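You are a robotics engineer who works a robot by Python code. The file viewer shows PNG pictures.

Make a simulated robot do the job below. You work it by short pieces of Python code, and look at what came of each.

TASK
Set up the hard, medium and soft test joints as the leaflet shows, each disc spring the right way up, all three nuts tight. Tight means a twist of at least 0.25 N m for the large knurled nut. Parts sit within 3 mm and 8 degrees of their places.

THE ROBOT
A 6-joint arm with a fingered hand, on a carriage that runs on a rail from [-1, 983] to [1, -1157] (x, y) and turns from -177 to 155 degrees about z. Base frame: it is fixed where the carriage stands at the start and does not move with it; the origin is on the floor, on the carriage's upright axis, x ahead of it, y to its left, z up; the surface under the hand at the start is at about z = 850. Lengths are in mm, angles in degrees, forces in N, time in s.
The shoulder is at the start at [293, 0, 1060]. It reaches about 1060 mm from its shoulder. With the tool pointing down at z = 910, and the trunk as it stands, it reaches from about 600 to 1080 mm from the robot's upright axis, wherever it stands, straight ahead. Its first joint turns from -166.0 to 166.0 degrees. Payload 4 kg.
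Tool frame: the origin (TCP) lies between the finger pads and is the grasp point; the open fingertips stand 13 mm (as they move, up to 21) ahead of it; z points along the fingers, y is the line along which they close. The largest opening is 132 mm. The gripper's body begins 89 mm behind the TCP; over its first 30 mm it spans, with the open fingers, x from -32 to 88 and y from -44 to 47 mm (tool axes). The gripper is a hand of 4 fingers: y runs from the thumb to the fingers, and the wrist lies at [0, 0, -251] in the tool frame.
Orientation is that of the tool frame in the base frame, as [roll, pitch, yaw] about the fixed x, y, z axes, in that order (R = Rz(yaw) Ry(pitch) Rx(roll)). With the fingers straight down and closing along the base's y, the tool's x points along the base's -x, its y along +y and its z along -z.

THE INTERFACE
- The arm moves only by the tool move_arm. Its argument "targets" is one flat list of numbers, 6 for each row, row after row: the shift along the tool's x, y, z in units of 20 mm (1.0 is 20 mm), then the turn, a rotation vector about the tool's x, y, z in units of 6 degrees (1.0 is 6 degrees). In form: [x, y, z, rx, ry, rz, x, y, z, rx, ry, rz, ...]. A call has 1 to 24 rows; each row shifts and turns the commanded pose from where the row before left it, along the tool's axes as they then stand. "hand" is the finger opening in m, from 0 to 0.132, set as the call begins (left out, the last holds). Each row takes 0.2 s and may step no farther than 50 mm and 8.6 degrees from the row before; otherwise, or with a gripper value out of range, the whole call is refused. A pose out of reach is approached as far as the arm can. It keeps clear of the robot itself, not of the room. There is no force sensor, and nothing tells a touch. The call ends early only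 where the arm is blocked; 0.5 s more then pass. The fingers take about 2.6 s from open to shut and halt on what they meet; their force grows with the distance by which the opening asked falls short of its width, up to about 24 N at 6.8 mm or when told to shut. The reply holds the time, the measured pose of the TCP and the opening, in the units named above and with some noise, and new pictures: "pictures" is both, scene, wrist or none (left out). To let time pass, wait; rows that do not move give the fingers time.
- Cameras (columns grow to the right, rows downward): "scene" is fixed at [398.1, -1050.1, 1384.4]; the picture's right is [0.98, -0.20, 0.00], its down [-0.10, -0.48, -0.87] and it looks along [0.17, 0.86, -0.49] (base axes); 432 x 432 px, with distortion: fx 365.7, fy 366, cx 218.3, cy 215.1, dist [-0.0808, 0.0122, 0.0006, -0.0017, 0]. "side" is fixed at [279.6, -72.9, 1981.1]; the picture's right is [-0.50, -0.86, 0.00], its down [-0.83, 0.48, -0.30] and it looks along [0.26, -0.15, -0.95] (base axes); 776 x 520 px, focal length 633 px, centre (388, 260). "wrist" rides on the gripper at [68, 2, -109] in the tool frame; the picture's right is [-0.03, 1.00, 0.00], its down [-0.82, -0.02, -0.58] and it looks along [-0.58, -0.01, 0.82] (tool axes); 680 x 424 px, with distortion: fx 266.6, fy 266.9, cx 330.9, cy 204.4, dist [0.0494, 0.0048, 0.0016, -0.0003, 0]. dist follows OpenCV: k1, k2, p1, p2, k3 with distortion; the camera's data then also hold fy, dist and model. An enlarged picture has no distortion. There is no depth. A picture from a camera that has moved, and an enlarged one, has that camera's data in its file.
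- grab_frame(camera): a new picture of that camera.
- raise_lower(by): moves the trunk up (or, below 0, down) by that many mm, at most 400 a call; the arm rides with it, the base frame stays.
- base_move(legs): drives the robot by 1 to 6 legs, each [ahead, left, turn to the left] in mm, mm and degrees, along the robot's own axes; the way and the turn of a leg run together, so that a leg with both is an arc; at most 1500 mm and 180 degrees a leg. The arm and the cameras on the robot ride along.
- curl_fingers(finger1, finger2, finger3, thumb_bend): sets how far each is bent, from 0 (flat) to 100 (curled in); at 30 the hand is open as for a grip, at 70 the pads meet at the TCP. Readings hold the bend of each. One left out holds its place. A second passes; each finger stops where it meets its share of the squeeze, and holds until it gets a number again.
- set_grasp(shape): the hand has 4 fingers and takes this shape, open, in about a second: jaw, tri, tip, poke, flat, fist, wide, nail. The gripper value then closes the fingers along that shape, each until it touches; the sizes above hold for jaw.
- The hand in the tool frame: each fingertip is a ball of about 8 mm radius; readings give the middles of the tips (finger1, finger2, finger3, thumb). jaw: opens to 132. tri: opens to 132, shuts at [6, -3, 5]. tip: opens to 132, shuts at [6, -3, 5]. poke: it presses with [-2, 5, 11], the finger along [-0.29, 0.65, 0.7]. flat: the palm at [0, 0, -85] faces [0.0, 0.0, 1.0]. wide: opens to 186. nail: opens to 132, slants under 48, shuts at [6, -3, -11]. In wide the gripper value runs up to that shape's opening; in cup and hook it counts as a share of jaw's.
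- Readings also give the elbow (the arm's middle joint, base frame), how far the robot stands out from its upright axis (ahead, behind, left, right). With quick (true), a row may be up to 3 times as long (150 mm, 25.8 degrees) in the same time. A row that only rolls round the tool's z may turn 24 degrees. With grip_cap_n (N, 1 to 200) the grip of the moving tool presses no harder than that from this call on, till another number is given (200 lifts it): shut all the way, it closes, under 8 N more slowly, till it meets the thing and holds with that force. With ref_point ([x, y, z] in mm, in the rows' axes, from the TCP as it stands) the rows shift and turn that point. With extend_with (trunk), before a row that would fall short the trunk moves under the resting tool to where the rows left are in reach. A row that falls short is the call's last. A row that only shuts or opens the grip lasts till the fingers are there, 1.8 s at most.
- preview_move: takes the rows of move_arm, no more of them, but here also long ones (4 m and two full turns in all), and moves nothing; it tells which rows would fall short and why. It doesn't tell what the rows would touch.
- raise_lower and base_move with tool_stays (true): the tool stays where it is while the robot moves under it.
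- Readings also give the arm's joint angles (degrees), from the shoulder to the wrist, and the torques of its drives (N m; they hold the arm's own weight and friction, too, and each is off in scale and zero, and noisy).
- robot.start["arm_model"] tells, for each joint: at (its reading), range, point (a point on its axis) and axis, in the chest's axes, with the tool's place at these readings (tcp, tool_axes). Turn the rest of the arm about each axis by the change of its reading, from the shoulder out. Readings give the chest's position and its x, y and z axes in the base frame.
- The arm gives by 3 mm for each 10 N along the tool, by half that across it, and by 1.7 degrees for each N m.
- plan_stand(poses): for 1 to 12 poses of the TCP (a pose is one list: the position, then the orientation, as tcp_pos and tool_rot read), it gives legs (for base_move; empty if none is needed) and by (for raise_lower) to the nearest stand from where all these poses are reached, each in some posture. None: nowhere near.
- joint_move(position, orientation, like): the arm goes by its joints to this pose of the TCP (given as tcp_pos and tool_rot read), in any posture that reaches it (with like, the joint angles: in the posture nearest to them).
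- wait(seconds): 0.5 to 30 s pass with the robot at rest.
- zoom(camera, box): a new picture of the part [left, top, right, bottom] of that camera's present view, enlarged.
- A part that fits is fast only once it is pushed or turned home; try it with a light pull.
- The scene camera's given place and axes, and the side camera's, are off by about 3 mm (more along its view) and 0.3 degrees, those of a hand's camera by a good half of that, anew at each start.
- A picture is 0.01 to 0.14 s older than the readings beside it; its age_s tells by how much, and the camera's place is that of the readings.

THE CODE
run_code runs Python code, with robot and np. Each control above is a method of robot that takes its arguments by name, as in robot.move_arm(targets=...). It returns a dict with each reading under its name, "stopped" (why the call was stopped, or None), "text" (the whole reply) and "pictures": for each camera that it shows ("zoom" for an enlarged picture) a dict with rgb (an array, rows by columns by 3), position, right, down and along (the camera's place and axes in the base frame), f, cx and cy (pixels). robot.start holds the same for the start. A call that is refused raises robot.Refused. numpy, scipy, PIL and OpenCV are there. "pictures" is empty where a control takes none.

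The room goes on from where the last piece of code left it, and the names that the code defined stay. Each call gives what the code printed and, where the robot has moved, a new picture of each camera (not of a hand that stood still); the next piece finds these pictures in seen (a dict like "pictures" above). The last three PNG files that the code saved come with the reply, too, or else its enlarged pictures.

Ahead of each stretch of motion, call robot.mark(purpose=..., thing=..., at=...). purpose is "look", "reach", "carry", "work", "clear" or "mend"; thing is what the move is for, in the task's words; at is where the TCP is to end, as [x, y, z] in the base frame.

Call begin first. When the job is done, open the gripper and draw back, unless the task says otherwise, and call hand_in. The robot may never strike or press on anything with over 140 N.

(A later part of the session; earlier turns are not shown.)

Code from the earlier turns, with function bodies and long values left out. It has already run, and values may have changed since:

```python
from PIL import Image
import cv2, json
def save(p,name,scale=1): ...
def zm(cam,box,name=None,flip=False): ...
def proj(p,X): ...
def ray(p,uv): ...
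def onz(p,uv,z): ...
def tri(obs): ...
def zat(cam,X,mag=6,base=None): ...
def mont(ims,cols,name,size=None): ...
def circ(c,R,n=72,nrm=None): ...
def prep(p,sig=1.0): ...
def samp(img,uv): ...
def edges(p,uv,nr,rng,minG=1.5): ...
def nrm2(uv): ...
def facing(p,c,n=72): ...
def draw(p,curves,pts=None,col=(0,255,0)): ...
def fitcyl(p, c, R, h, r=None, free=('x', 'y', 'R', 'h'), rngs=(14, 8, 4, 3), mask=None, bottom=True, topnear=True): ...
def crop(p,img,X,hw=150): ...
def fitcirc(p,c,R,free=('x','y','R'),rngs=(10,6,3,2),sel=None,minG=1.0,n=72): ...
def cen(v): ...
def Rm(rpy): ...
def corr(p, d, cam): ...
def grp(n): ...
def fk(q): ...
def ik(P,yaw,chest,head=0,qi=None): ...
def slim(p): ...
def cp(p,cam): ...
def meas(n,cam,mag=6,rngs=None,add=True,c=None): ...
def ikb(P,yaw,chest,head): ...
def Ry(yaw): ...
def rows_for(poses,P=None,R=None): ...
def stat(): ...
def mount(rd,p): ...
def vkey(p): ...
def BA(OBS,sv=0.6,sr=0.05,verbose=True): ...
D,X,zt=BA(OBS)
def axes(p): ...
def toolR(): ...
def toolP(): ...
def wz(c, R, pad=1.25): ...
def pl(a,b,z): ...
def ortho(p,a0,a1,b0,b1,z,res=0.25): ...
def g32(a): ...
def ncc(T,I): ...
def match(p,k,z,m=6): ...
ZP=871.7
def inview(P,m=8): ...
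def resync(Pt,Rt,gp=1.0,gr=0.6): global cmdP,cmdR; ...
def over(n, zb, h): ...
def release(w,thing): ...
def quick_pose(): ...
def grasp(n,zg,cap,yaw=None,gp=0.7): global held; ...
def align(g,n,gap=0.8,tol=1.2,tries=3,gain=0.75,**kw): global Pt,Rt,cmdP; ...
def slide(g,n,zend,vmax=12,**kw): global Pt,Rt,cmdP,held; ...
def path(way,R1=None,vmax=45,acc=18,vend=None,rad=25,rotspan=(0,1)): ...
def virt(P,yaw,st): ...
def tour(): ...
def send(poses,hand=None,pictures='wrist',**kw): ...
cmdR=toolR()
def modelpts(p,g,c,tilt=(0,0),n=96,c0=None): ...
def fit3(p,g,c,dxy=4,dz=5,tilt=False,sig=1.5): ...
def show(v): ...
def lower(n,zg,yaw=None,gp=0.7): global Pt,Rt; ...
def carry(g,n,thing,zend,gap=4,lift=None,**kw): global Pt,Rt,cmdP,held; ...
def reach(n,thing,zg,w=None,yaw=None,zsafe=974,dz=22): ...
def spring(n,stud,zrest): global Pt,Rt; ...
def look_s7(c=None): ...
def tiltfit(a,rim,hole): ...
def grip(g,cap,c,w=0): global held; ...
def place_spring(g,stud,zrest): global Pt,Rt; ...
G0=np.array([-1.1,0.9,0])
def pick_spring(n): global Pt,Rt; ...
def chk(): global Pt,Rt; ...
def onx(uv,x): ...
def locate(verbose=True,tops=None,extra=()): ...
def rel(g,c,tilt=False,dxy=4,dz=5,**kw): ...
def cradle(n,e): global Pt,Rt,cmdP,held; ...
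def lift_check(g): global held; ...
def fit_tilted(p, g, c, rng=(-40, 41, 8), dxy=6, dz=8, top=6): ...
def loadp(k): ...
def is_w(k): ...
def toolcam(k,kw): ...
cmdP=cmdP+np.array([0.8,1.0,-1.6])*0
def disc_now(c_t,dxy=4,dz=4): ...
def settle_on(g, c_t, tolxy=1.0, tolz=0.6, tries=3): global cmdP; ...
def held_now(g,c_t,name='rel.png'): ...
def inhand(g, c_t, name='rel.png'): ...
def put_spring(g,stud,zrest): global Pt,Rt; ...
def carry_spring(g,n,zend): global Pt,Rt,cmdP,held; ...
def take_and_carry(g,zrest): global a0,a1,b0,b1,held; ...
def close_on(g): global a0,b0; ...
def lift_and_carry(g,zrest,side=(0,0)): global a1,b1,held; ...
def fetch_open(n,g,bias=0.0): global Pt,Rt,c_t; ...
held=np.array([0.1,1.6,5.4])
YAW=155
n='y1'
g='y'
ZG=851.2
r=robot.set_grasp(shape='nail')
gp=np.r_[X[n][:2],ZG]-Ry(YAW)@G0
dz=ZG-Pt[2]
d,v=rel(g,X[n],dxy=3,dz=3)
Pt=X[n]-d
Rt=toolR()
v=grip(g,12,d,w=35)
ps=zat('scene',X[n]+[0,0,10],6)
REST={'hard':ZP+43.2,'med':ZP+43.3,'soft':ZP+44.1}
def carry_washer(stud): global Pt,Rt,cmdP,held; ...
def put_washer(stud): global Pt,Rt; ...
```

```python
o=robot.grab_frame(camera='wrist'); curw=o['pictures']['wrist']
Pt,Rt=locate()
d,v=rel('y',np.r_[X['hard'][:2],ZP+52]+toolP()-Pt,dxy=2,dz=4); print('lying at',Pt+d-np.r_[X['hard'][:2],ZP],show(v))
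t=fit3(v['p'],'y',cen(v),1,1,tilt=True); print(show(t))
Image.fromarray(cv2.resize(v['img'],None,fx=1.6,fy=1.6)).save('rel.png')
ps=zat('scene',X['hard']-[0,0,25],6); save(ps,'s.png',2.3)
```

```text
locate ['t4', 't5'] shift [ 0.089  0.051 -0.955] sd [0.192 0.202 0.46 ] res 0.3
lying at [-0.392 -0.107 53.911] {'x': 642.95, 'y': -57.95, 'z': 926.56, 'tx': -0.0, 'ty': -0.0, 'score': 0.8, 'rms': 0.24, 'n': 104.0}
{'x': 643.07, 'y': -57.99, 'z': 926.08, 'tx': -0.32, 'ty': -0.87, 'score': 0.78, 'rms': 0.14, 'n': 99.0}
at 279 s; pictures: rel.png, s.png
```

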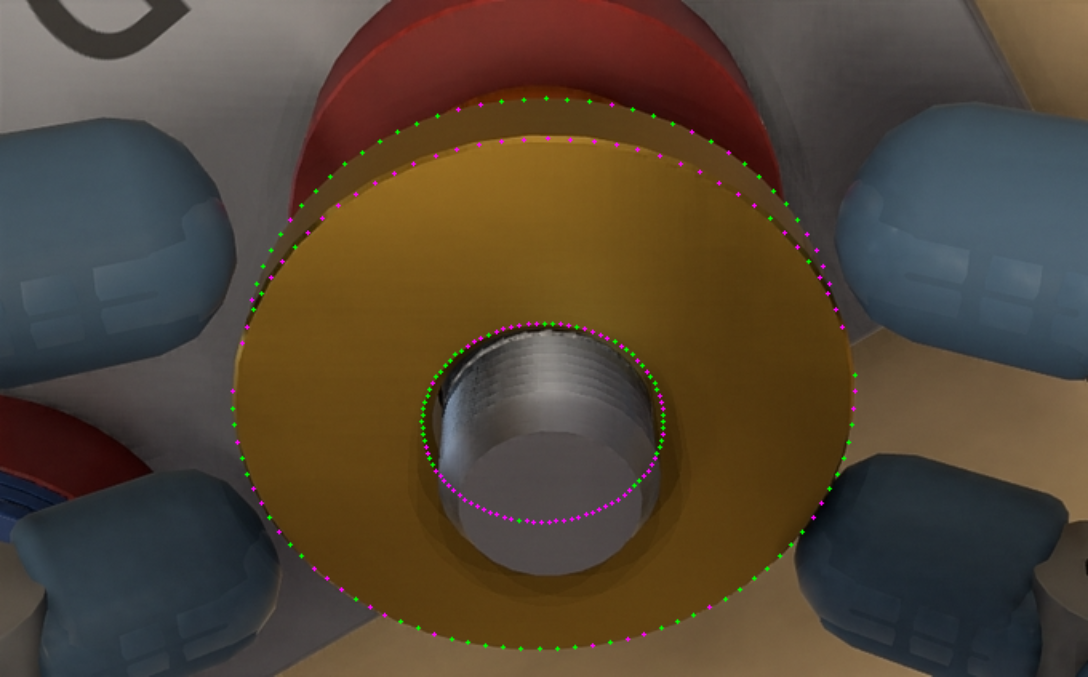

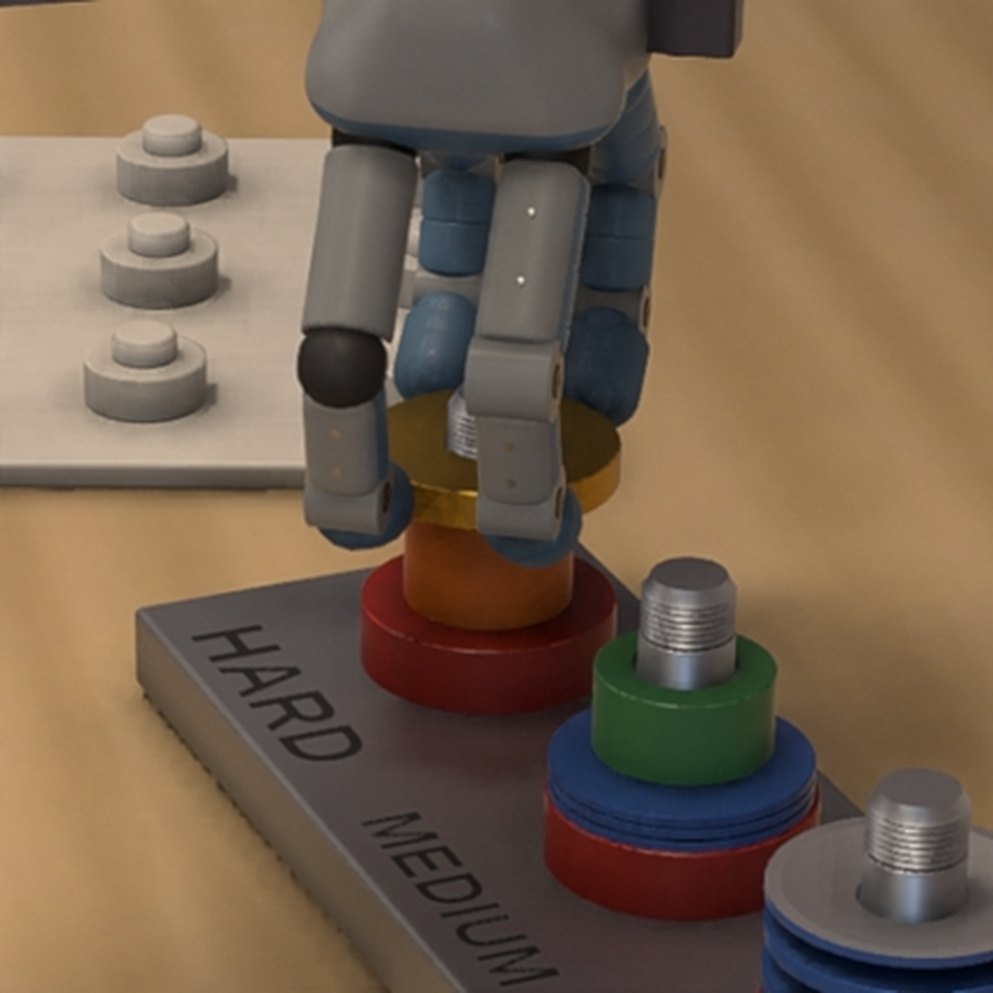

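```python
ps=cp(zat('scene',X['hard']-[0,0,25],6),'scene')
a=cv2.resize(np.asarray(ps['rgb']),None,fx=2.5,fy=2.5,interpolation=cv2.INTER_CUBIC).copy()
def dr(a,ps,c,R,col,s=2.5,n=120):
    for q in proj(ps,circ(c,R,n)): cv2.circle(a,(int(round((q[0]+.5)*s-.5)),int(round((q[1]+.5)*s-.5))),1,col,-1)
hx=X['hard'][:2]; mx=X['med'][:2]
dr(a,ps,np.r_[hx,ZP+51.2],29,(0,255,0)); dr(a,ps,np.r_[hx,ZP+43.2],29,(0,255,0)); dr(a,ps,np.r_[hx,ZP+15],29,(0,255,255)); dr(a,ps,np.r_[hx,937],8,(255,0,255))
dr(a,ps,np.r_[mx,ZP+43.3],18.9,(255,0,0)); dr(a,ps,np.r_[mx,937],8,(255,0,255)); dr(a,ps,np.r_[X['soft'][:2],937],8,(255,0,255)); dr(a,ps,np.r_[X['soft'][:2],ZP+44.1],28,(255,0,0))
Image.fromarray(a[350:,300:]).resize((1170,1095),Image.LANCZOS).save('s.png')
```

```text
at 279 s; pictures: s.png
```

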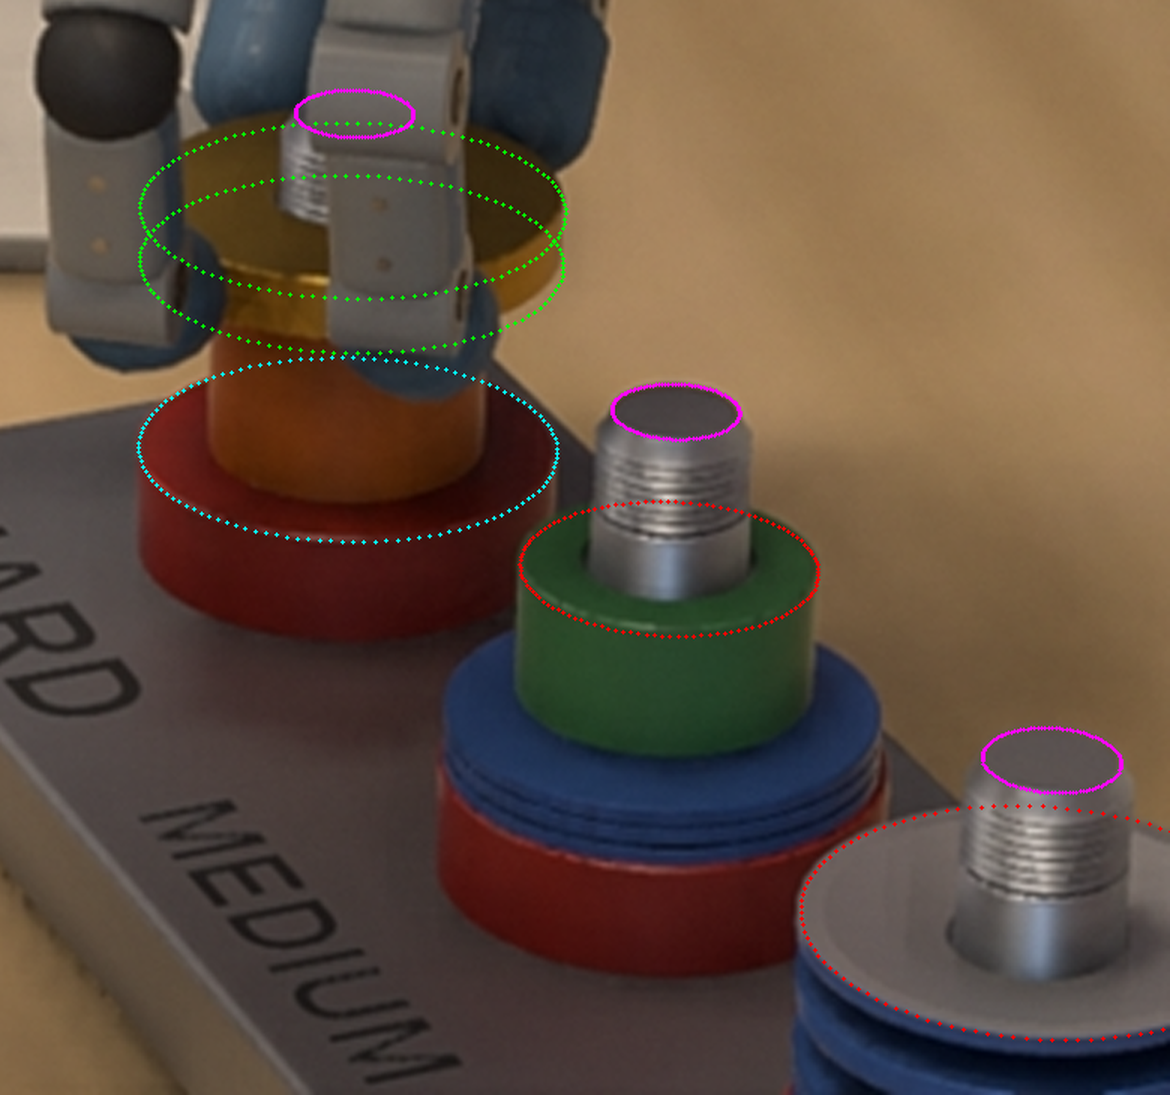

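```python
stat()
r=robot.wait(seconds=0.6); stat()
o=robot.grab_frame(camera='wrist'); curw=o['pictures']['wrist']
Pt,Rt=locate()
d,v=rel('y',np.r_[X['hard'][:2],ZP+52]+toolP()-Pt,dxy=2,dz=4); print('lying at',Pt+d-np.r_[X['hard'][:2],ZP],show(v),'tool',toolR().T@d)
t=fit3(v['p'],'y',cen(v),1,1,tilt=True); print(show(t))
def scene_stack(stud,zs=((51.2,29),(43.2,29)),name='s.png'):
    ps=cp(zat('scene',X[stud]-[0,0,20],6),'scene')
    a=cv2.resize(np.asarray(ps['rgb']),None,fx=4,fy=4,interpolation=cv2.INTER_CUBIC).copy()
    for z,R in zs: dr(a,ps,np.r_[X[stud][:2],ZP+z],R,(0,255,0),s=4)
    u=(proj(ps,X[stud]-[0,0,20])[0]*4).astype(int); Image.fromarray(a[max(0,u[1]-400):u[1]+400,max(0,u[0]-450):u[0]+450]).save(name)
scene_stack('hard')
```

```text
t 279.4 cmd [640.908 -58.704 918.792] tcp [638.6, -59.0, 917.2] [179.8, 0.0, 155.1] w 50.9 q [-30.5, 25.5, 0.0, 127.1, 0.1, 27.3, -35.6] tq [0.29, -19.17, -0.08, -4.63, 0.08, -0.13, 0.0] chest [267.2, -270.2, 1118.7]
   tips [[18.2, 33.3, -9.1], [-17.1, 34.1, -7.9], [-17.7, -34.6, -9.1], [18.7, -32.8, -8.8]]
t 280.0 cmd [640.908 -58.704 918.792] tcp [638.7, -58.9, 917.3] [179.9, 0.1, 155.0] w 51.0 q [-30.5, 25.5, 0.0, 127.1, 0.1, 27.3, -35.6] tq [0.24, -18.87, -0.41, -4.91, 0.05, -0.18, 0.03] chest [267.2, -270.2, 1118.7]
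   tips [[18.2, 33.3, -9.1], [-18.6, 33.3, -9.5], [-17.7, -34.6, -9.1], [18.7, -32.8, -8.8]]
locate ['t4', 't5'] shift [ 0.132 -0.006 -0.903] sd [0.191 0.201 0.46 ] res 0.3
lying at [-0.376 -0.091 53.895] {'x': 642.92, 'y': -57.87, 'z': 926.49, 'tx': -0.0, 'ty': -0.0, 'score': 0.8, 'rms': 0.17, 'n': 112.0} tool [-2.114  1.864 -6.696]
{'x': 643.03, 'y': -57.9, 'z': 926.04, 'tx': -0.38, 'ty': -0.75, 'score': 0.79, 'rms': 0.17, 'n': 97.0}
at 280 s; pictures: scene, wrist, side, s.png
```

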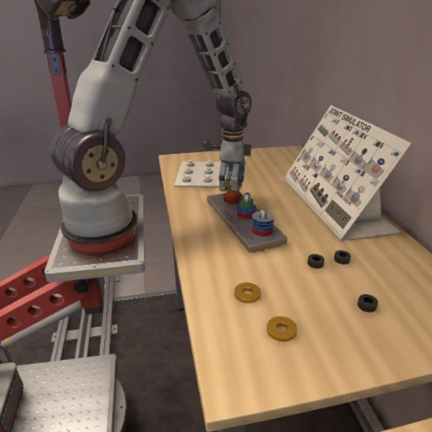

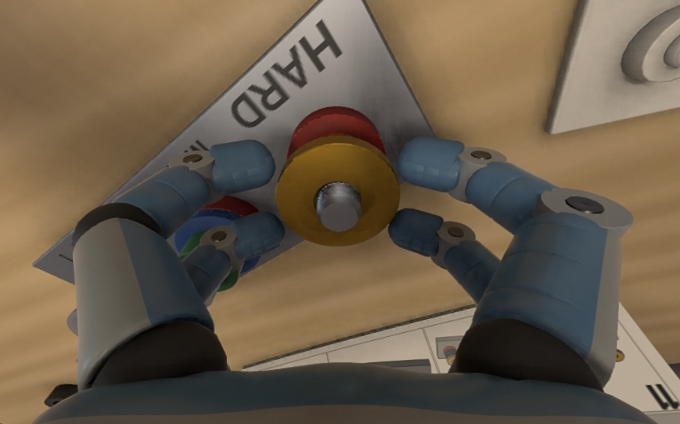

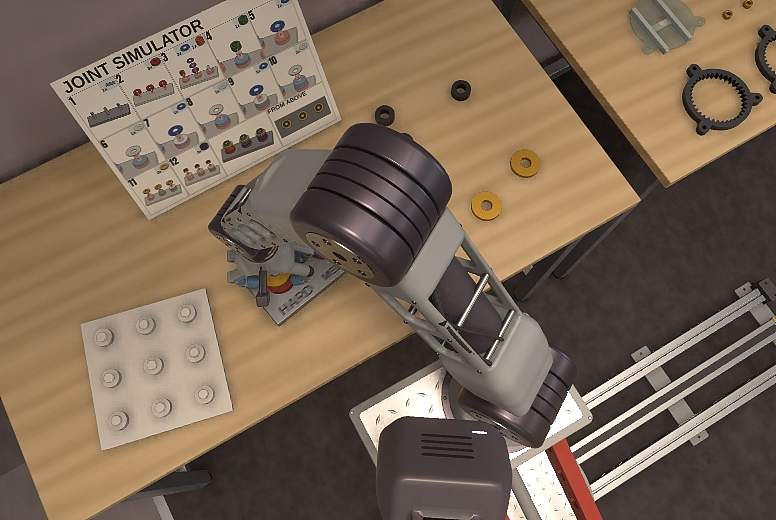

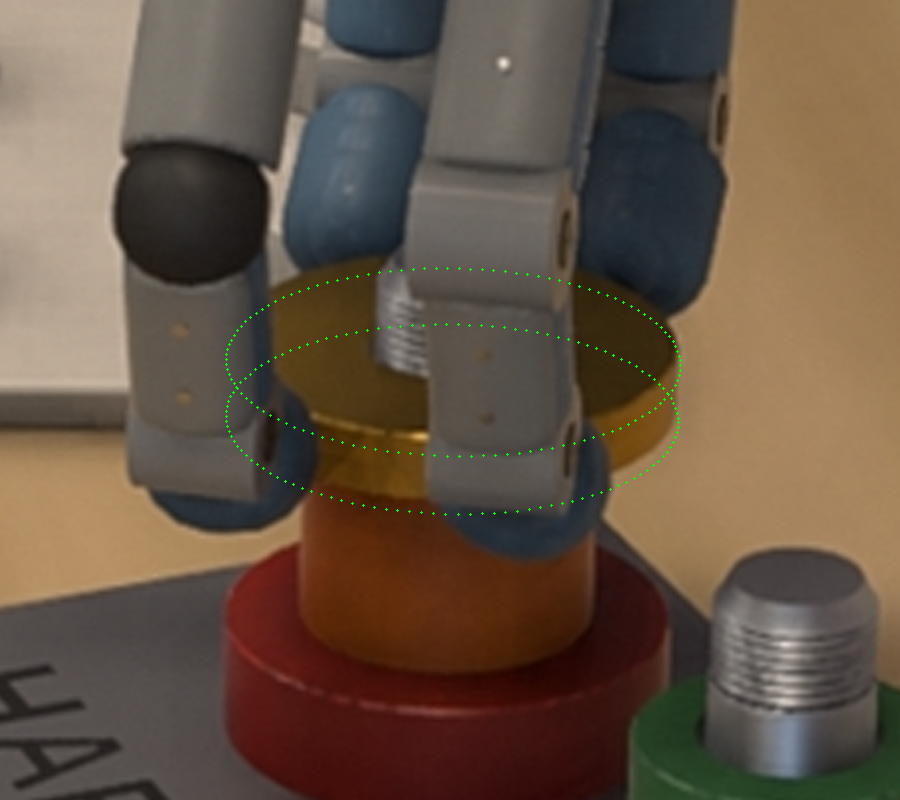

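```python
robot.mark(purpose='work',thing='yellow washer',at=list(cmdP+[0,0,-4]))
d0=toolR()@np.array([-2.1,1.86,-6.7])
v=grip('y',12,d0,w=35)
send([(cmdP+[0,0,-2],cmdR),(cmdP+[0,0,-4],cmdR)]); stat()
Pt,Rt=locate()
d,v=rel('y',np.r_[X['hard'][:2],ZP+52]+toolP()-Pt,dxy=2,dz=4); print('lying at',Pt+d-np.r_[X['hard'][:2],ZP],show(v),'tool',toolR().T@d)
scene_stack('hard')
```

```text
t 281.1 cmd [640.908 -58.704 918.792] tcp [638.5, -59.1, 917.5] [179.9, 0.1, 155.0] w 42.2 q [-30.5, 25.4, 0.0, 127.1, 0.0, 27.4, -35.5] tq [0.3, -17.97, -0.35, -5.49, -0.03, -0.22, 0.05] chest [267.1, -270.2, 1118.7]
   tips [[18.7, 29.7, -10.7], [-18.3, 30.6, -11.8], [-18.3, -29.3, -10.6], [18.7, -26.6, -10.1]]
held [-2.485  2.648 -6.534] {'x': 643.46, 'y': -57.57, 'z': 926.63, 'tx': -0.0, 'ty': -0.0, 'score': 0.71, 'rms': 0.14, 'n': 97.0, 'tilt': 0.79}
t 281.7 cmd [640.908 -58.704 914.792] tcp [638.6, -59.0, 917.3] [-180.0, 0.1, 155.0] w 41.9 q [-30.5, 25.5, 0.0, 127.0, -0.1, 27.4, -35.4] tq [0.2, -15.47, -0.32, -4.17, -0.01, -0.61, 0.0] chest [266.9, -270.2, 1118.8]
   tips [[18.7, 29.7, -10.7], [-18.3, 30.6, -11.8], [-18.3, -29.3, -10.6], [18.7, -26.6, -10.1]]
locate ['t4', 't5'] shift [ 0.155 -0.004 -0.916] sd [0.192 0.202 0.46 ] res 0.3
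lying at [ 0.142  0.325 53.949] {'x': 643.42, 'y': -57.46, 'z': 926.55, 'tx': -0.0, 'ty': -0.0, 'score': 0.7, 'rms': 0.15, 'n': 102.0} tool [-2.442  2.543 -6.704]
at 282 s; pictures: scene, wrist, side, rel.png, s.png
```

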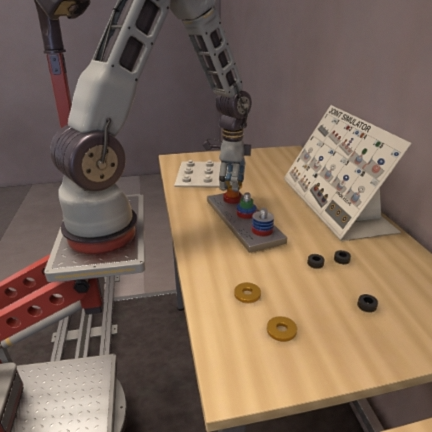

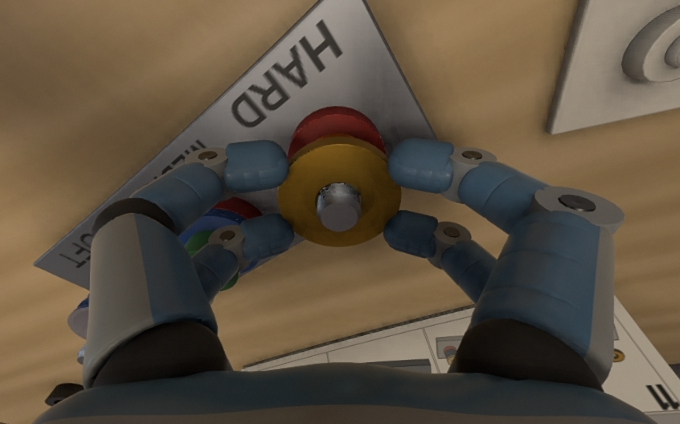

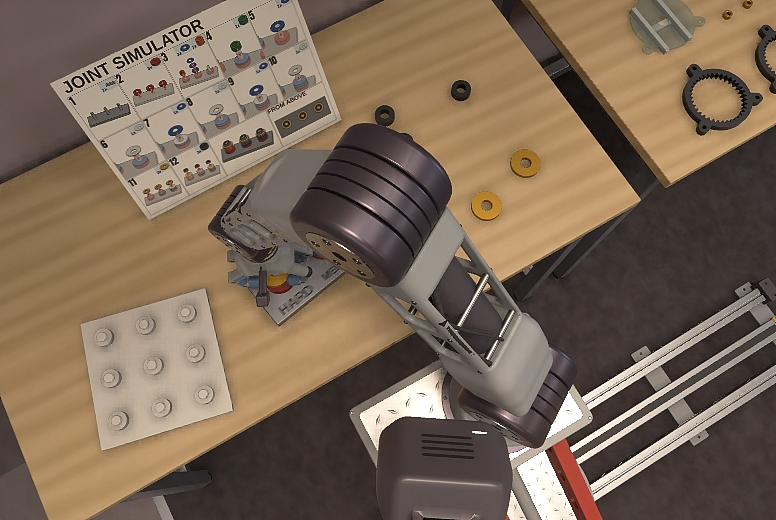

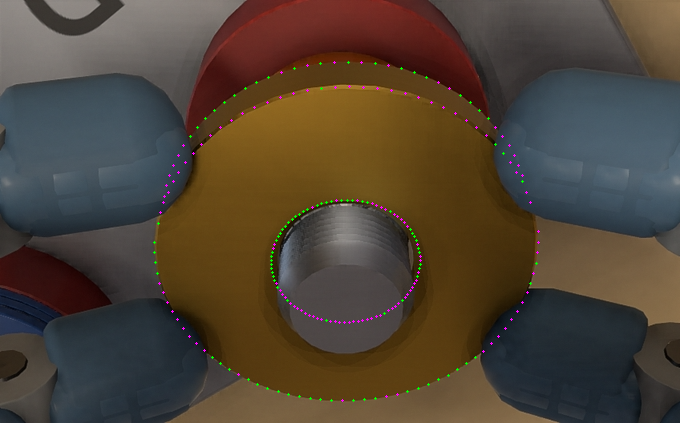

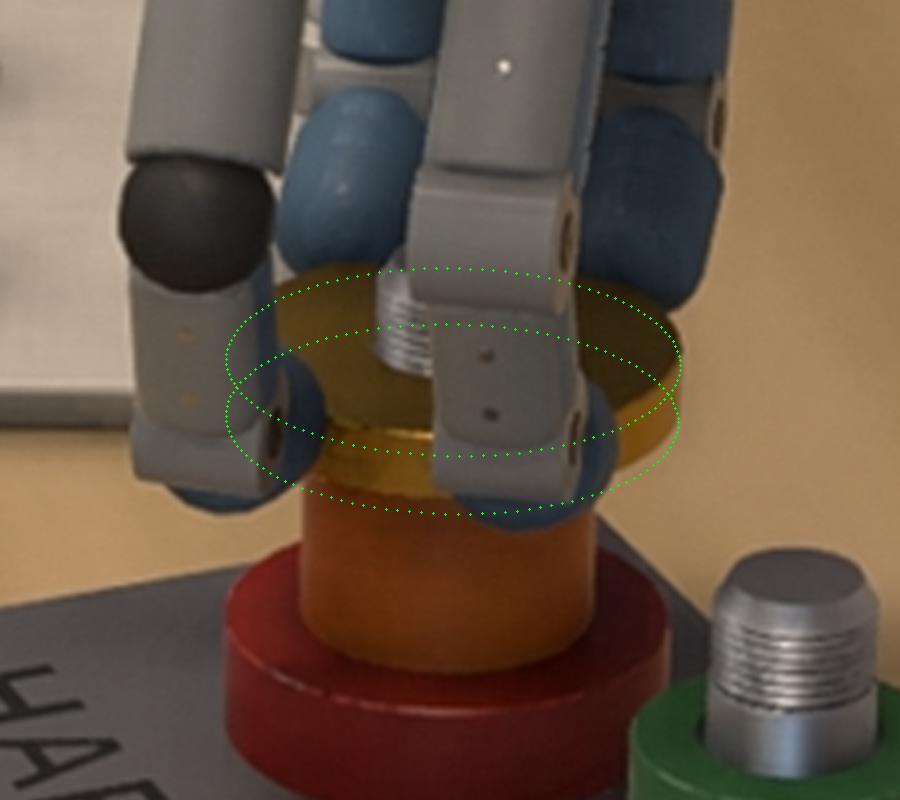

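```python
REST={'hard':ZP+45.3,'med':ZP+44.8,'soft':ZP+44.8}
cmdP=cmdP.copy()
robot.mark(purpose='clear',thing='yellow washer',at=[cmdP[0],cmdP[1],965])
send([(cmdP+[0,0,2.5],cmdR)]*2,hand=51)
stat()
def reach_washer(n):
    global Pt,Rt,gp,d
    g='y'; gp=np.r_[X[n][:2],ZG]-Ry(YAW)@G0; robot.mark(purpose='reach',thing='yellow washer',at=list(gp))
    send(path([np.r_[cmdP[:2],966],np.r_[gp[:2],950],gp+[0,0,13]],Ry(YAW),rad=[22,60],rotspan=(0.2,0.85))); stat()
    d,v=rel(g,X[n],dxy=4,dz=3); Pt=X[n]-d; Rt=toolR(); print('part in tool',Rt.T@d,'tcp-aim',Pt-gp,show(v)); Image.fromarray(v['img']).save('rel.png')
    assert v['score']>0.55 and np.linalg.norm(Pt-quick_pose()[0])<3.5
def take_washer(n):
    global Pt,Rt,d
    g='y'; e=Pt-gp; c=np.r_[-0.7*e[:2],0] if np.linalg.norm(e[:2])>0.8 else np.zeros(3)
    send([(cmdP+c+[0,0,-e[2]*f],cmdR) for f in (0.25,0.6,0.88,1.0)])
    d,v=rel(g,X[n],dxy=3,dz=3); Pt=X[n]-d; Rt=toolR(); print('part in tool',Rt.T@d,'tcp-aim',Pt-gp,show(v),r['joint torques'])
    assert np.linalg.norm((Pt-gp)[:2])<2.4 and abs(Pt[2]-gp[2])<1.6,'place'
    v=grip(g,12,d,w=35); assert v['score']>0.55 and v['tilt']<2.5 and 40<r['gripper_width']<44,'grip'
n='y2'; reach_washer(n)
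```

```text
t 282.6 cmd [640.908 -58.704 917.292] tcp [639.8, -58.5, 917.4] [179.9, 0.1, 155.0] w 45.0 q [-30.5, 25.5, 0.0, 127.1, 0.0, 27.2, -35.5] tq [0.58, -18.53, -0.37, -4.29, 0.14, -0.26, -0.01] chest [267.2, -270.2, 1118.6]
   tips [[18.0, 32.5, -11.0], [-18.6, 33.5, -9.3], [-17.9, -31.4, -11.0], [19.6, -30.4, -10.1]]
t 286.3 cmd [ 578.44  -466.927  864.2  ] tcp [579.2, -467.3, 864.8] [-179.9, 0.1, 154.9] w 50.4 q [31.3, 28.6, 0.0, 137.5, -0.4, 13.8, -96.9] tq [0.11, -18.13, 0.02, -2.62, -0.05, -0.25, 0.03] chest [267.2, -270.2, 1118.7]
   tips [[18.7, 33.1, -8.8], [-17.7, 32.4, -8.6], [-18.1, -34.2, -9.1], [18.3, -33.1, -8.4]]
part in tool [-0.618  0.71   7.922] tcp-aim [ 0.522 -0.019 14.303] {'x': 579.35, 'y': -466.5, 'z': 858.49, 'tx': 0.0, 'ty': 0.0, 'score': 0.77, 'rms': 0.13, 'n': 137.0}
at 286 s; pictures: scene, wrist, side, rel.png
```

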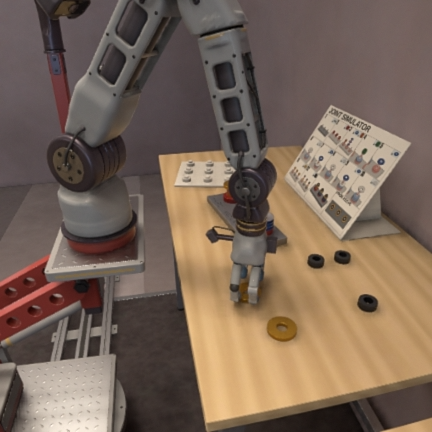

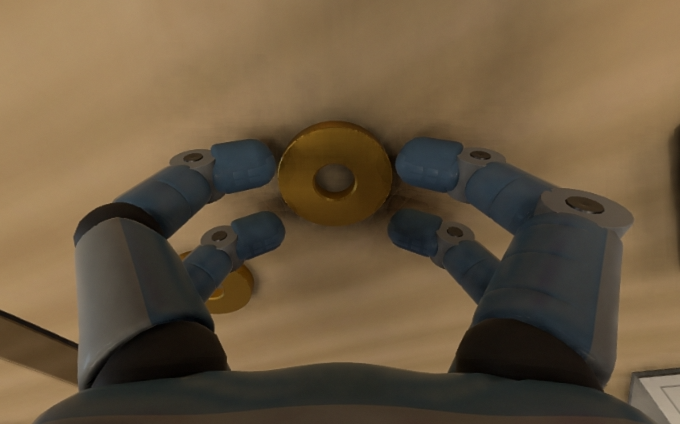

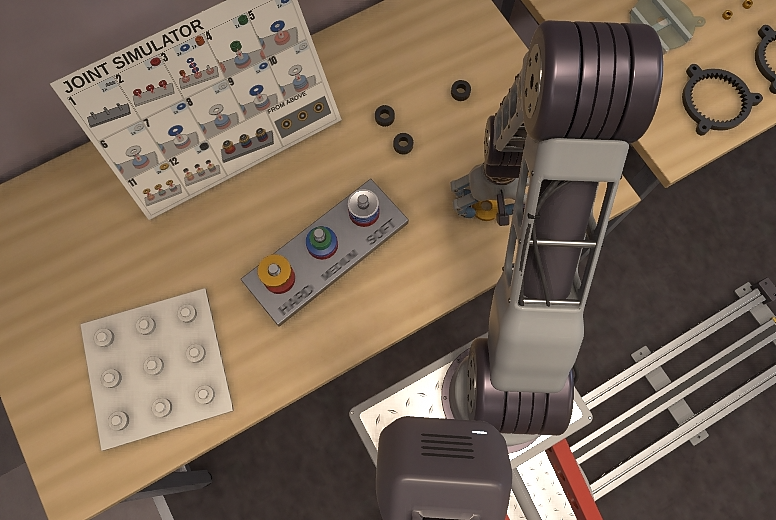

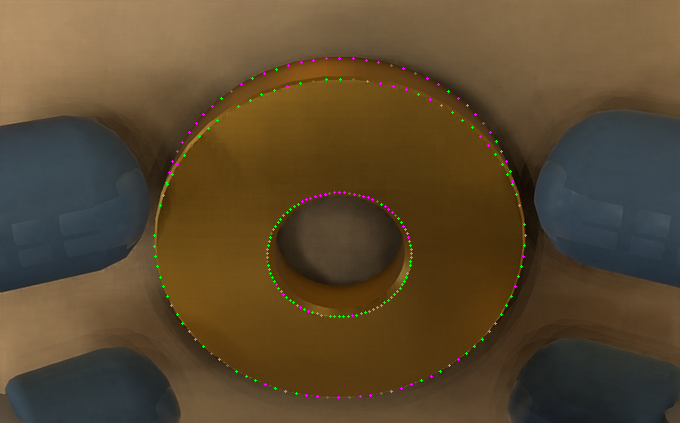

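```python
take_washer(n)
err=carry_washer('med')
```

```text
part in tool [-1.788 -0.267 -6.801] tcp-aim [-0.123  1.337 -0.423] {'x': 580.44, 'y': -466.83, 'z': 857.82, 'tx': 0.0, 'ty': 0.0, 'score': 0.76, 'rms': 0.15, 'n': 134.0} [0.56, -19.11, -0.26, -2.65, 0.07, -0.22, -0.04]
t 288.3 cmd [ 578.44  -466.927  849.897] tcp [578.7, -464.8, 850.9] [-179.9, 0.1, 154.9] w 42.3 q [31.2, 30.9, 0.0, 137.6, -0.6, 11.4, -96.6] tq [0.19, -18.23, -0.14, -2.77, -0.09, -0.24, 0.05] chest [267.2, -270.1, 1118.7]
   tips [[18.6, 29.2, -11.0], [-18.4, 28.7, -11.2], [-17.4, -30.0, -11.0], [17.5, -29.4, -9.9]]
held [-1.496  0.391 -6.812] {'x': 580.49, 'y': -466.08, 'z': 858.07, 'tx': 0.0, 'ty': -0.0, 'score': 0.72, 'rms': 0.17, 'n': 123.0, 'tilt': 0.55}
  in hand: at fixed depth [-1.422  0.545 -6.812] free [-1.399  0.545 -6.846] tilt -0.1 -0.7 score 0.73 w 42.0
t 292.7 cmd [ 659.868 -156.05   941.64 ] tcp [659.8, -154.4, 937.8] [-179.9, 0.1, 155.0] w 41.8 q [-17.5, 21.3, 0.0, 129.7, -0.3, 28.9, -48.2] tq [0.71, -19.4, -0.29, -5.02, -0.01, -0.15, 0.02] chest [267.3, -270.1, 1118.6]
   tips [[18.6, 29.2, -11.0], [-18.4, 28.7, -11.2], [-17.4, -30.0, -11.0], [17.5, -29.4, -9.9]]
  in hand: at fixed depth [-1.372  0.786 -6.829] free [-2.672  0.73  -5.315] tilt 0.3 0.9 score 0.72 w 41.8
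locate ['t2', 't3', 'hard'] shift [ 0.262 -0.046  0.212] sd [0.178 0.192 0.179] res 0.3
off cmd [ 0.301  1.629 -2.611] underside - stud top [0.949 1.56  0.136]
at 293 s; pictures: scene, wrist, side, rel.png
```

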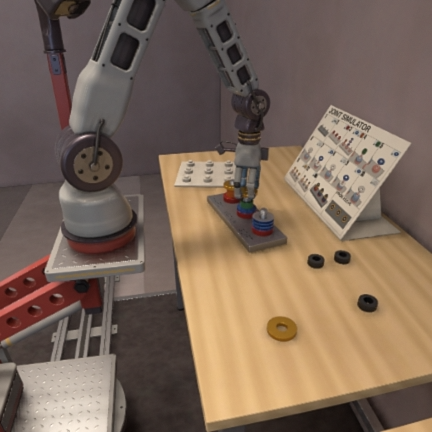

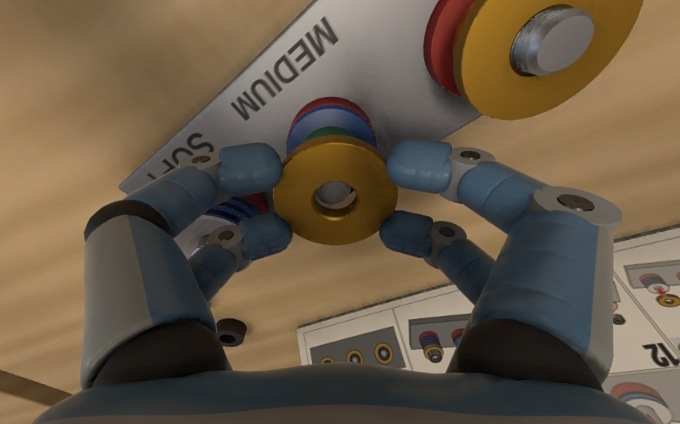

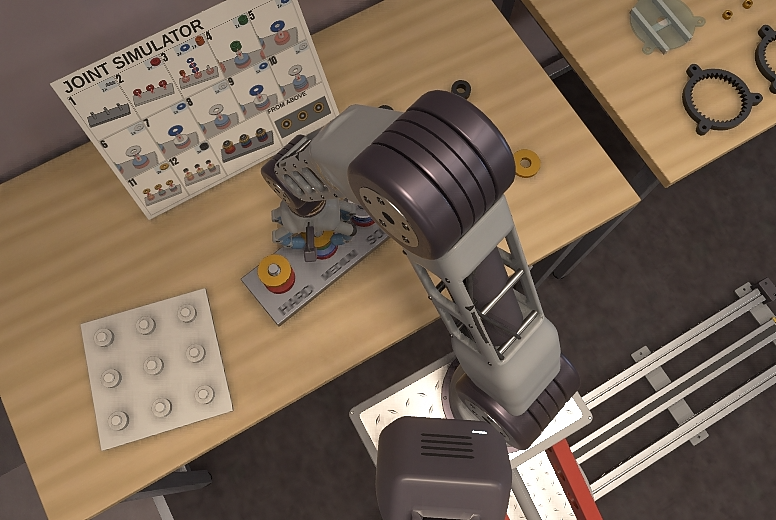

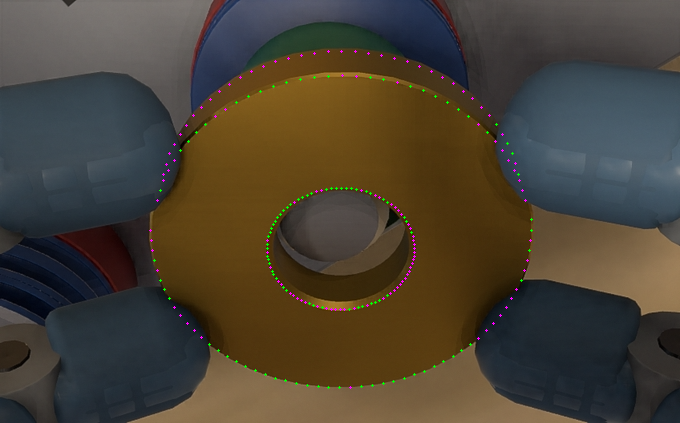

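```python
held=np.array([-1.45,0.79,-6.75])
put_washer('med')
scene_stack('med',zs=((53,29),(45,29)))
```

```text
locate ['t2', 't3', 'hard'] shift [ 0.636  0.634 -0.42 ] sd [0.199 0.211 0.183] res 0.7
  moved [-0.354 -1.466 -0.01 ] -> underside - stud top [-0.899  0.678  1.853] [-179.9, 0.1, 155.1]
locate ['t2', 't3'] shift [ 0.135 -0.426 -0.716] sd [0.208 0.214 0.483] res 0.3
  moved [ 0.719 -0.543 -0.842] -> underside - stud top [ 0.076 -0.427  0.242] [-179.9, 0.1, 155.1]
t 295.0 cmd [ 659.728 -156.255  918.95 ] tcp [659.2, -157.6, 919.9] [-179.9, 0.1, 155.1] w 41.8 q [-17.1, 23.6, 0.0, 130.4, -0.3, 26.0, -48.6] tq [1.53, -18.51, -0.28, -4.11, -0.31, -0.05, 0.01] chest [267.2, -270.0, 1118.7]
   tips [[18.6, 29.2, -11.0], [-18.1, 28.9, -10.3], [-18.0, -29.0, -11.3], [17.5, -29.4, -9.9]]
locate ['t2', 't3', 'hard'] shift [-0.504 -0.9    0.016] sd [0.161 0.178 0.158] res 0.3
held [-2.26   1.099 -5.391] slip [-0.81   0.309  1.359] underside - aim [ 0.378 -0.74   0.107]
lying at [-0.262 -0.035 53.559] {'x': 661.66, 'y': -155.27, 'z': 925.26, 'tx': -0.0, 'ty': -0.0, 'score': 0.81, 'rms': 0.13, 'n': 117.0}
at 296 s; pictures: scene, wrist, side, rel.png, s.png
```

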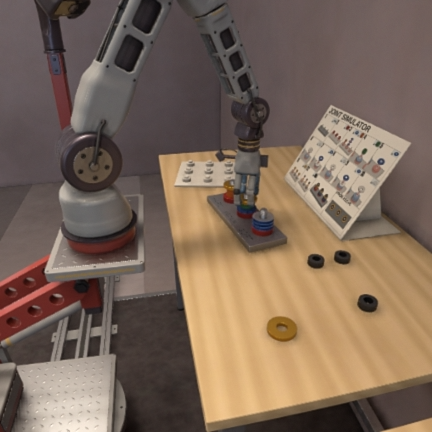

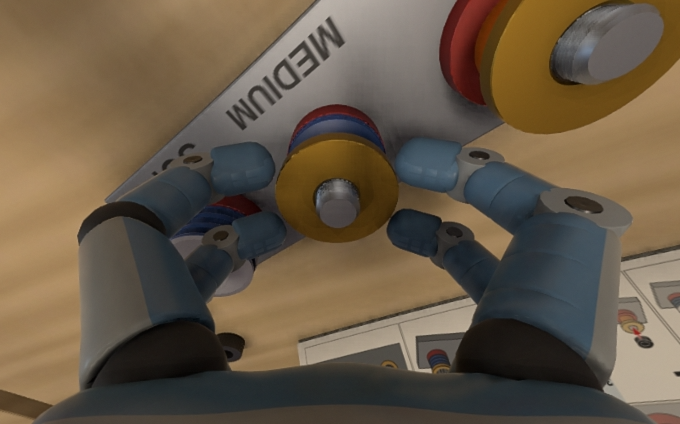

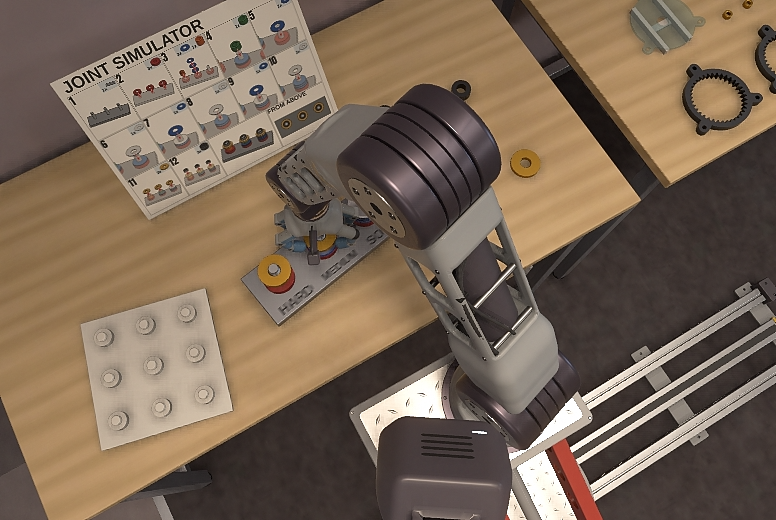

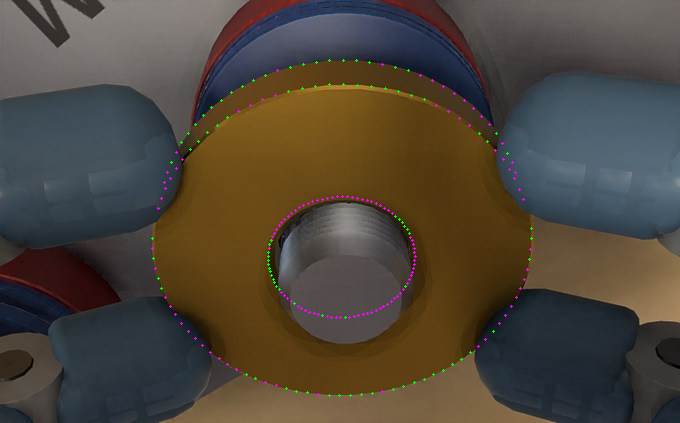

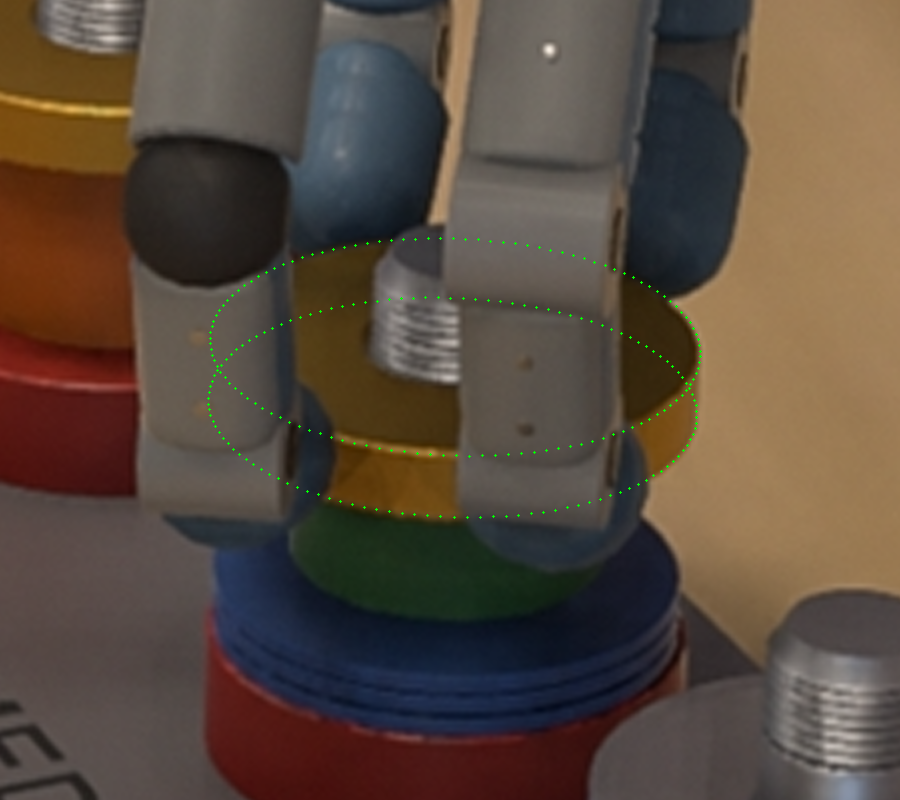

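```python
def carry_washer(stud):
    global held,Pt,Rt,cmdP
    g='y'; h=8; robot.mark(purpose='carry',thing='yellow washer',at=list(over(stud,REST[stud],h)))
    send([(cmdP+[0,0,z],cmdR) for z in (3,8,14)])
    a,b,s_,t=inhand(g,held); assert s_>0.55 and t<3 and np.linalg.norm(a-held)<1.2 and r['gripper_width']>40,'lift'
    held=(a+b)/2; resync(quick_pose()[0]+[0,0,0.4],toolR(),0.7,0.3)
    hov=over(stud,X[stud][2]+4,h); zs=964
    send(path([np.r_[cmdP[:2],zs],np.r_[hov[:2],zs],hov],Ry(YAW),vmax=42,acc=14,rad=[70,18],rotspan=(0.12,0.85))); stat()
    a,b,s_,t=inhand(g,held); assert s_>0.5 and t<4 and np.linalg.norm(a-held)<2,'lost'
    held=0.85*a+0.15*b
    Pt,Rt=locate(); err=Pt+Rt@(held+[0,0,h])-X[stud]; print('off cmd',Pt-cmdP,'underside - stud top',err)
    return err
n='y3'; reach_washer(n)
take_washer(n)
err=carry_washer('soft')
```

```text
t 299.7 cmd [ 616.017 -581.404  864.2  ] tcp [615.6, -581.0, 866.1] [-179.9, 0.1, 155.1] w 50.1 q [40.9, 35.0, 0.0, 120.8, -0.2, 24.0, -106.7] tq [0.61, -21.89, -0.69, -4.13, -0.02, -0.23, -0.03] chest [267.2, -270.2, 1118.7]
   tips [[18.3, 32.5, -9.4], [-18.5, 33.9, -8.9], [-18.2, -33.4, -9.3], [17.2, -34.4, -9.2]]
part in tool [-0.702  1.401  7.619] tcp-aim [ 0.15  -0.6   14.003] {'x': 618.16, 'y': -581.67, 'z': 857.46, 'tx': -0.0, 'ty': -0.0, 'score': 0.79, 'rms': 0.15, 'n': 152.0}
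part in tool [-0.914  1.408 -5.532] tcp-aim [-0.035 -0.548  0.847] {'x': 617.81, 'y': -582.34, 'z': 858.18, 'tx': 0.0, 'ty': 0.0, 'score': 0.78, 'rms': 0.17, 'n': 122.0} [0.64, -22.74, -0.45, -4.3, -0.04, -0.24, 0.02]
t 301.9 cmd [ 616.017 -581.404  850.197] tcp [615.2, -582.4, 852.3] [-179.8, 0.1, 155.1] w 41.4 q [40.9, 36.7, 0.0, 120.8, -0.4, 22.5, -106.5] tq [0.32, -22.05, -0.2, -4.15, -0.13, -0.03, 0.06] chest [267.2, -270.2, 1118.7]
   tips [[18.3, 28.3, -10.5], [-17.9, 28.1, -10.7], [-18.4, -28.9, -10.2], [19.1, -30.3, -10.3]]
held [-0.584  0.601 -5.614] {'x': 617.39, 'y': -582.95, 'z': 858.55, 'tx': 0.0, 'ty': 0.0, 'score': 0.71, 'rms': 0.13, 'n': 133.0, 'tilt': 0.48}
  in hand: at fixed depth [-0.47   0.485 -5.614] free [-0.38   0.485 -5.748] tilt -0.1 -1.0 score 0.72 w 44.8
t 306.1 cmd [ 678.701 -254.775  943.289] tcp [679.9, -253.5, 942.3] [-179.8, 0.1, 155.0] w 44.7 q [-3.2, 21.2, 0.0, 129.0, -0.3, 29.7, -62.5] tq [0.96, -18.63, 0.02, -5.29, 0.13, -0.24, -0.01] chest [267.2, -270.2, 1118.6]
   tips [[18.3, 28.3, -10.5], [-17.9, 28.1, -10.7], [-18.4, -28.9, -10.2], [19.0, -29.5, -8.7]]
  in hand: at fixed depth [-0.235  0.388 -5.681] free [-0.58   0.374 -5.263] tilt 0.3 -0.5 score 0.73 w 44.7
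locate ['t0', 't1', 'med'] shift [ 0.441  0.146 -0.579] sd [0.177 0.199 0.182] res 0.3
off cmd [ 1.28   0.416 -0.664] underside - stud top [1.114 0.379 3.273]
at 306 s; pictures: scene, wrist, side, rel.png
```

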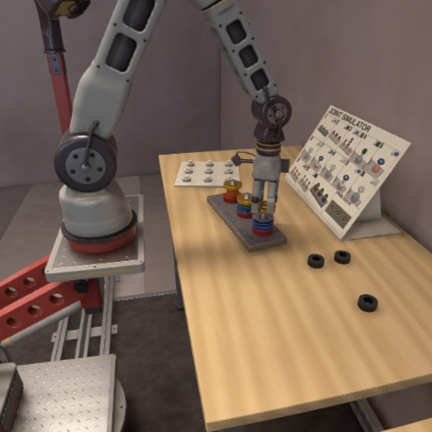

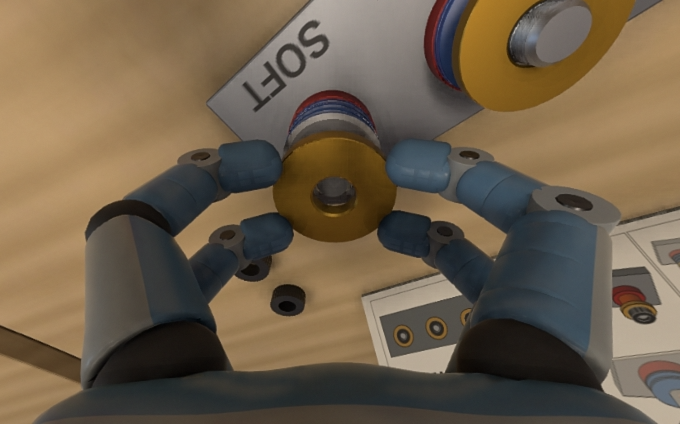

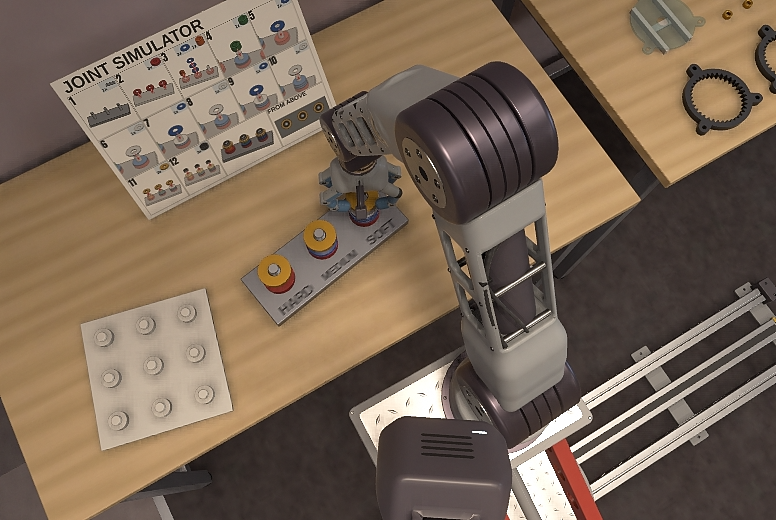

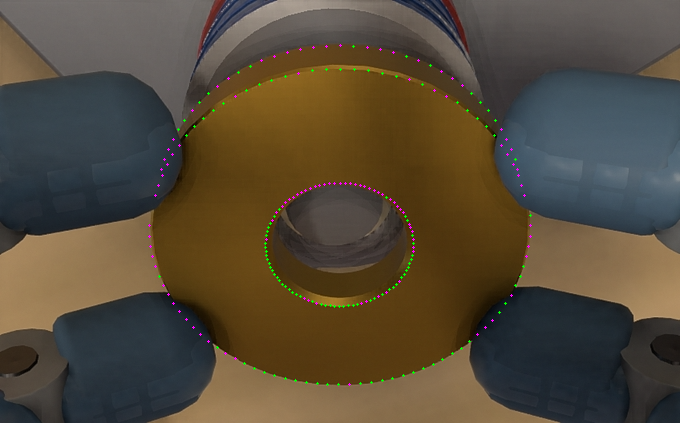

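```python
put_washer('soft')
scene_stack('soft',zs=((53,29),(45,29)))
```

```text
locate ['t0', 't1'] shift [-0.405  0.15   0.023] sd [0.204 0.235 0.556] res 0.1
  moved [-0.891 -0.303 -1.978] -> underside - stud top [-0.002 -0.577  1.508] [-179.8, 0.1, 155.0]
t 308.2 cmd [ 678.868 -254.744  920.082] tcp [678.5, -255.2, 920.2] [-179.8, 0.1, 155.0] w 40.4 q [-3.1, 23.9, 0.0, 129.8, -0.3, 26.3, -62.6] tq [0.47, -18.08, 0.03, -5.26, 0.02, -0.28, 0.04] chest [267.1, -270.2, 1118.7]
   tips [[18.3, 28.3, -10.5], [-17.9, 28.1, -10.7], [-18.4, -28.9, -10.2], [19.7, -30.4, -9.9]]
locate ['t0', 't1'] shift [0.252 0.602 0.253] sd [0.188 0.228 0.533] res 0.3
held [-0.476  0.431 -5.188] slip [-0.189  0.046  0.431] underside - aim [ 0.11  -0.339 -0.011]
lying at [ 0.113 -0.381 52.829] {'x': 679.14, 'y': -255.52, 'z': 924.27, 'tx': -0.0, 'ty': -0.0, 'score': 0.81, 'rms': 0.13, 'n': 134.0}
at 309 s; pictures: scene, wrist, side, rel.png, s.png
```

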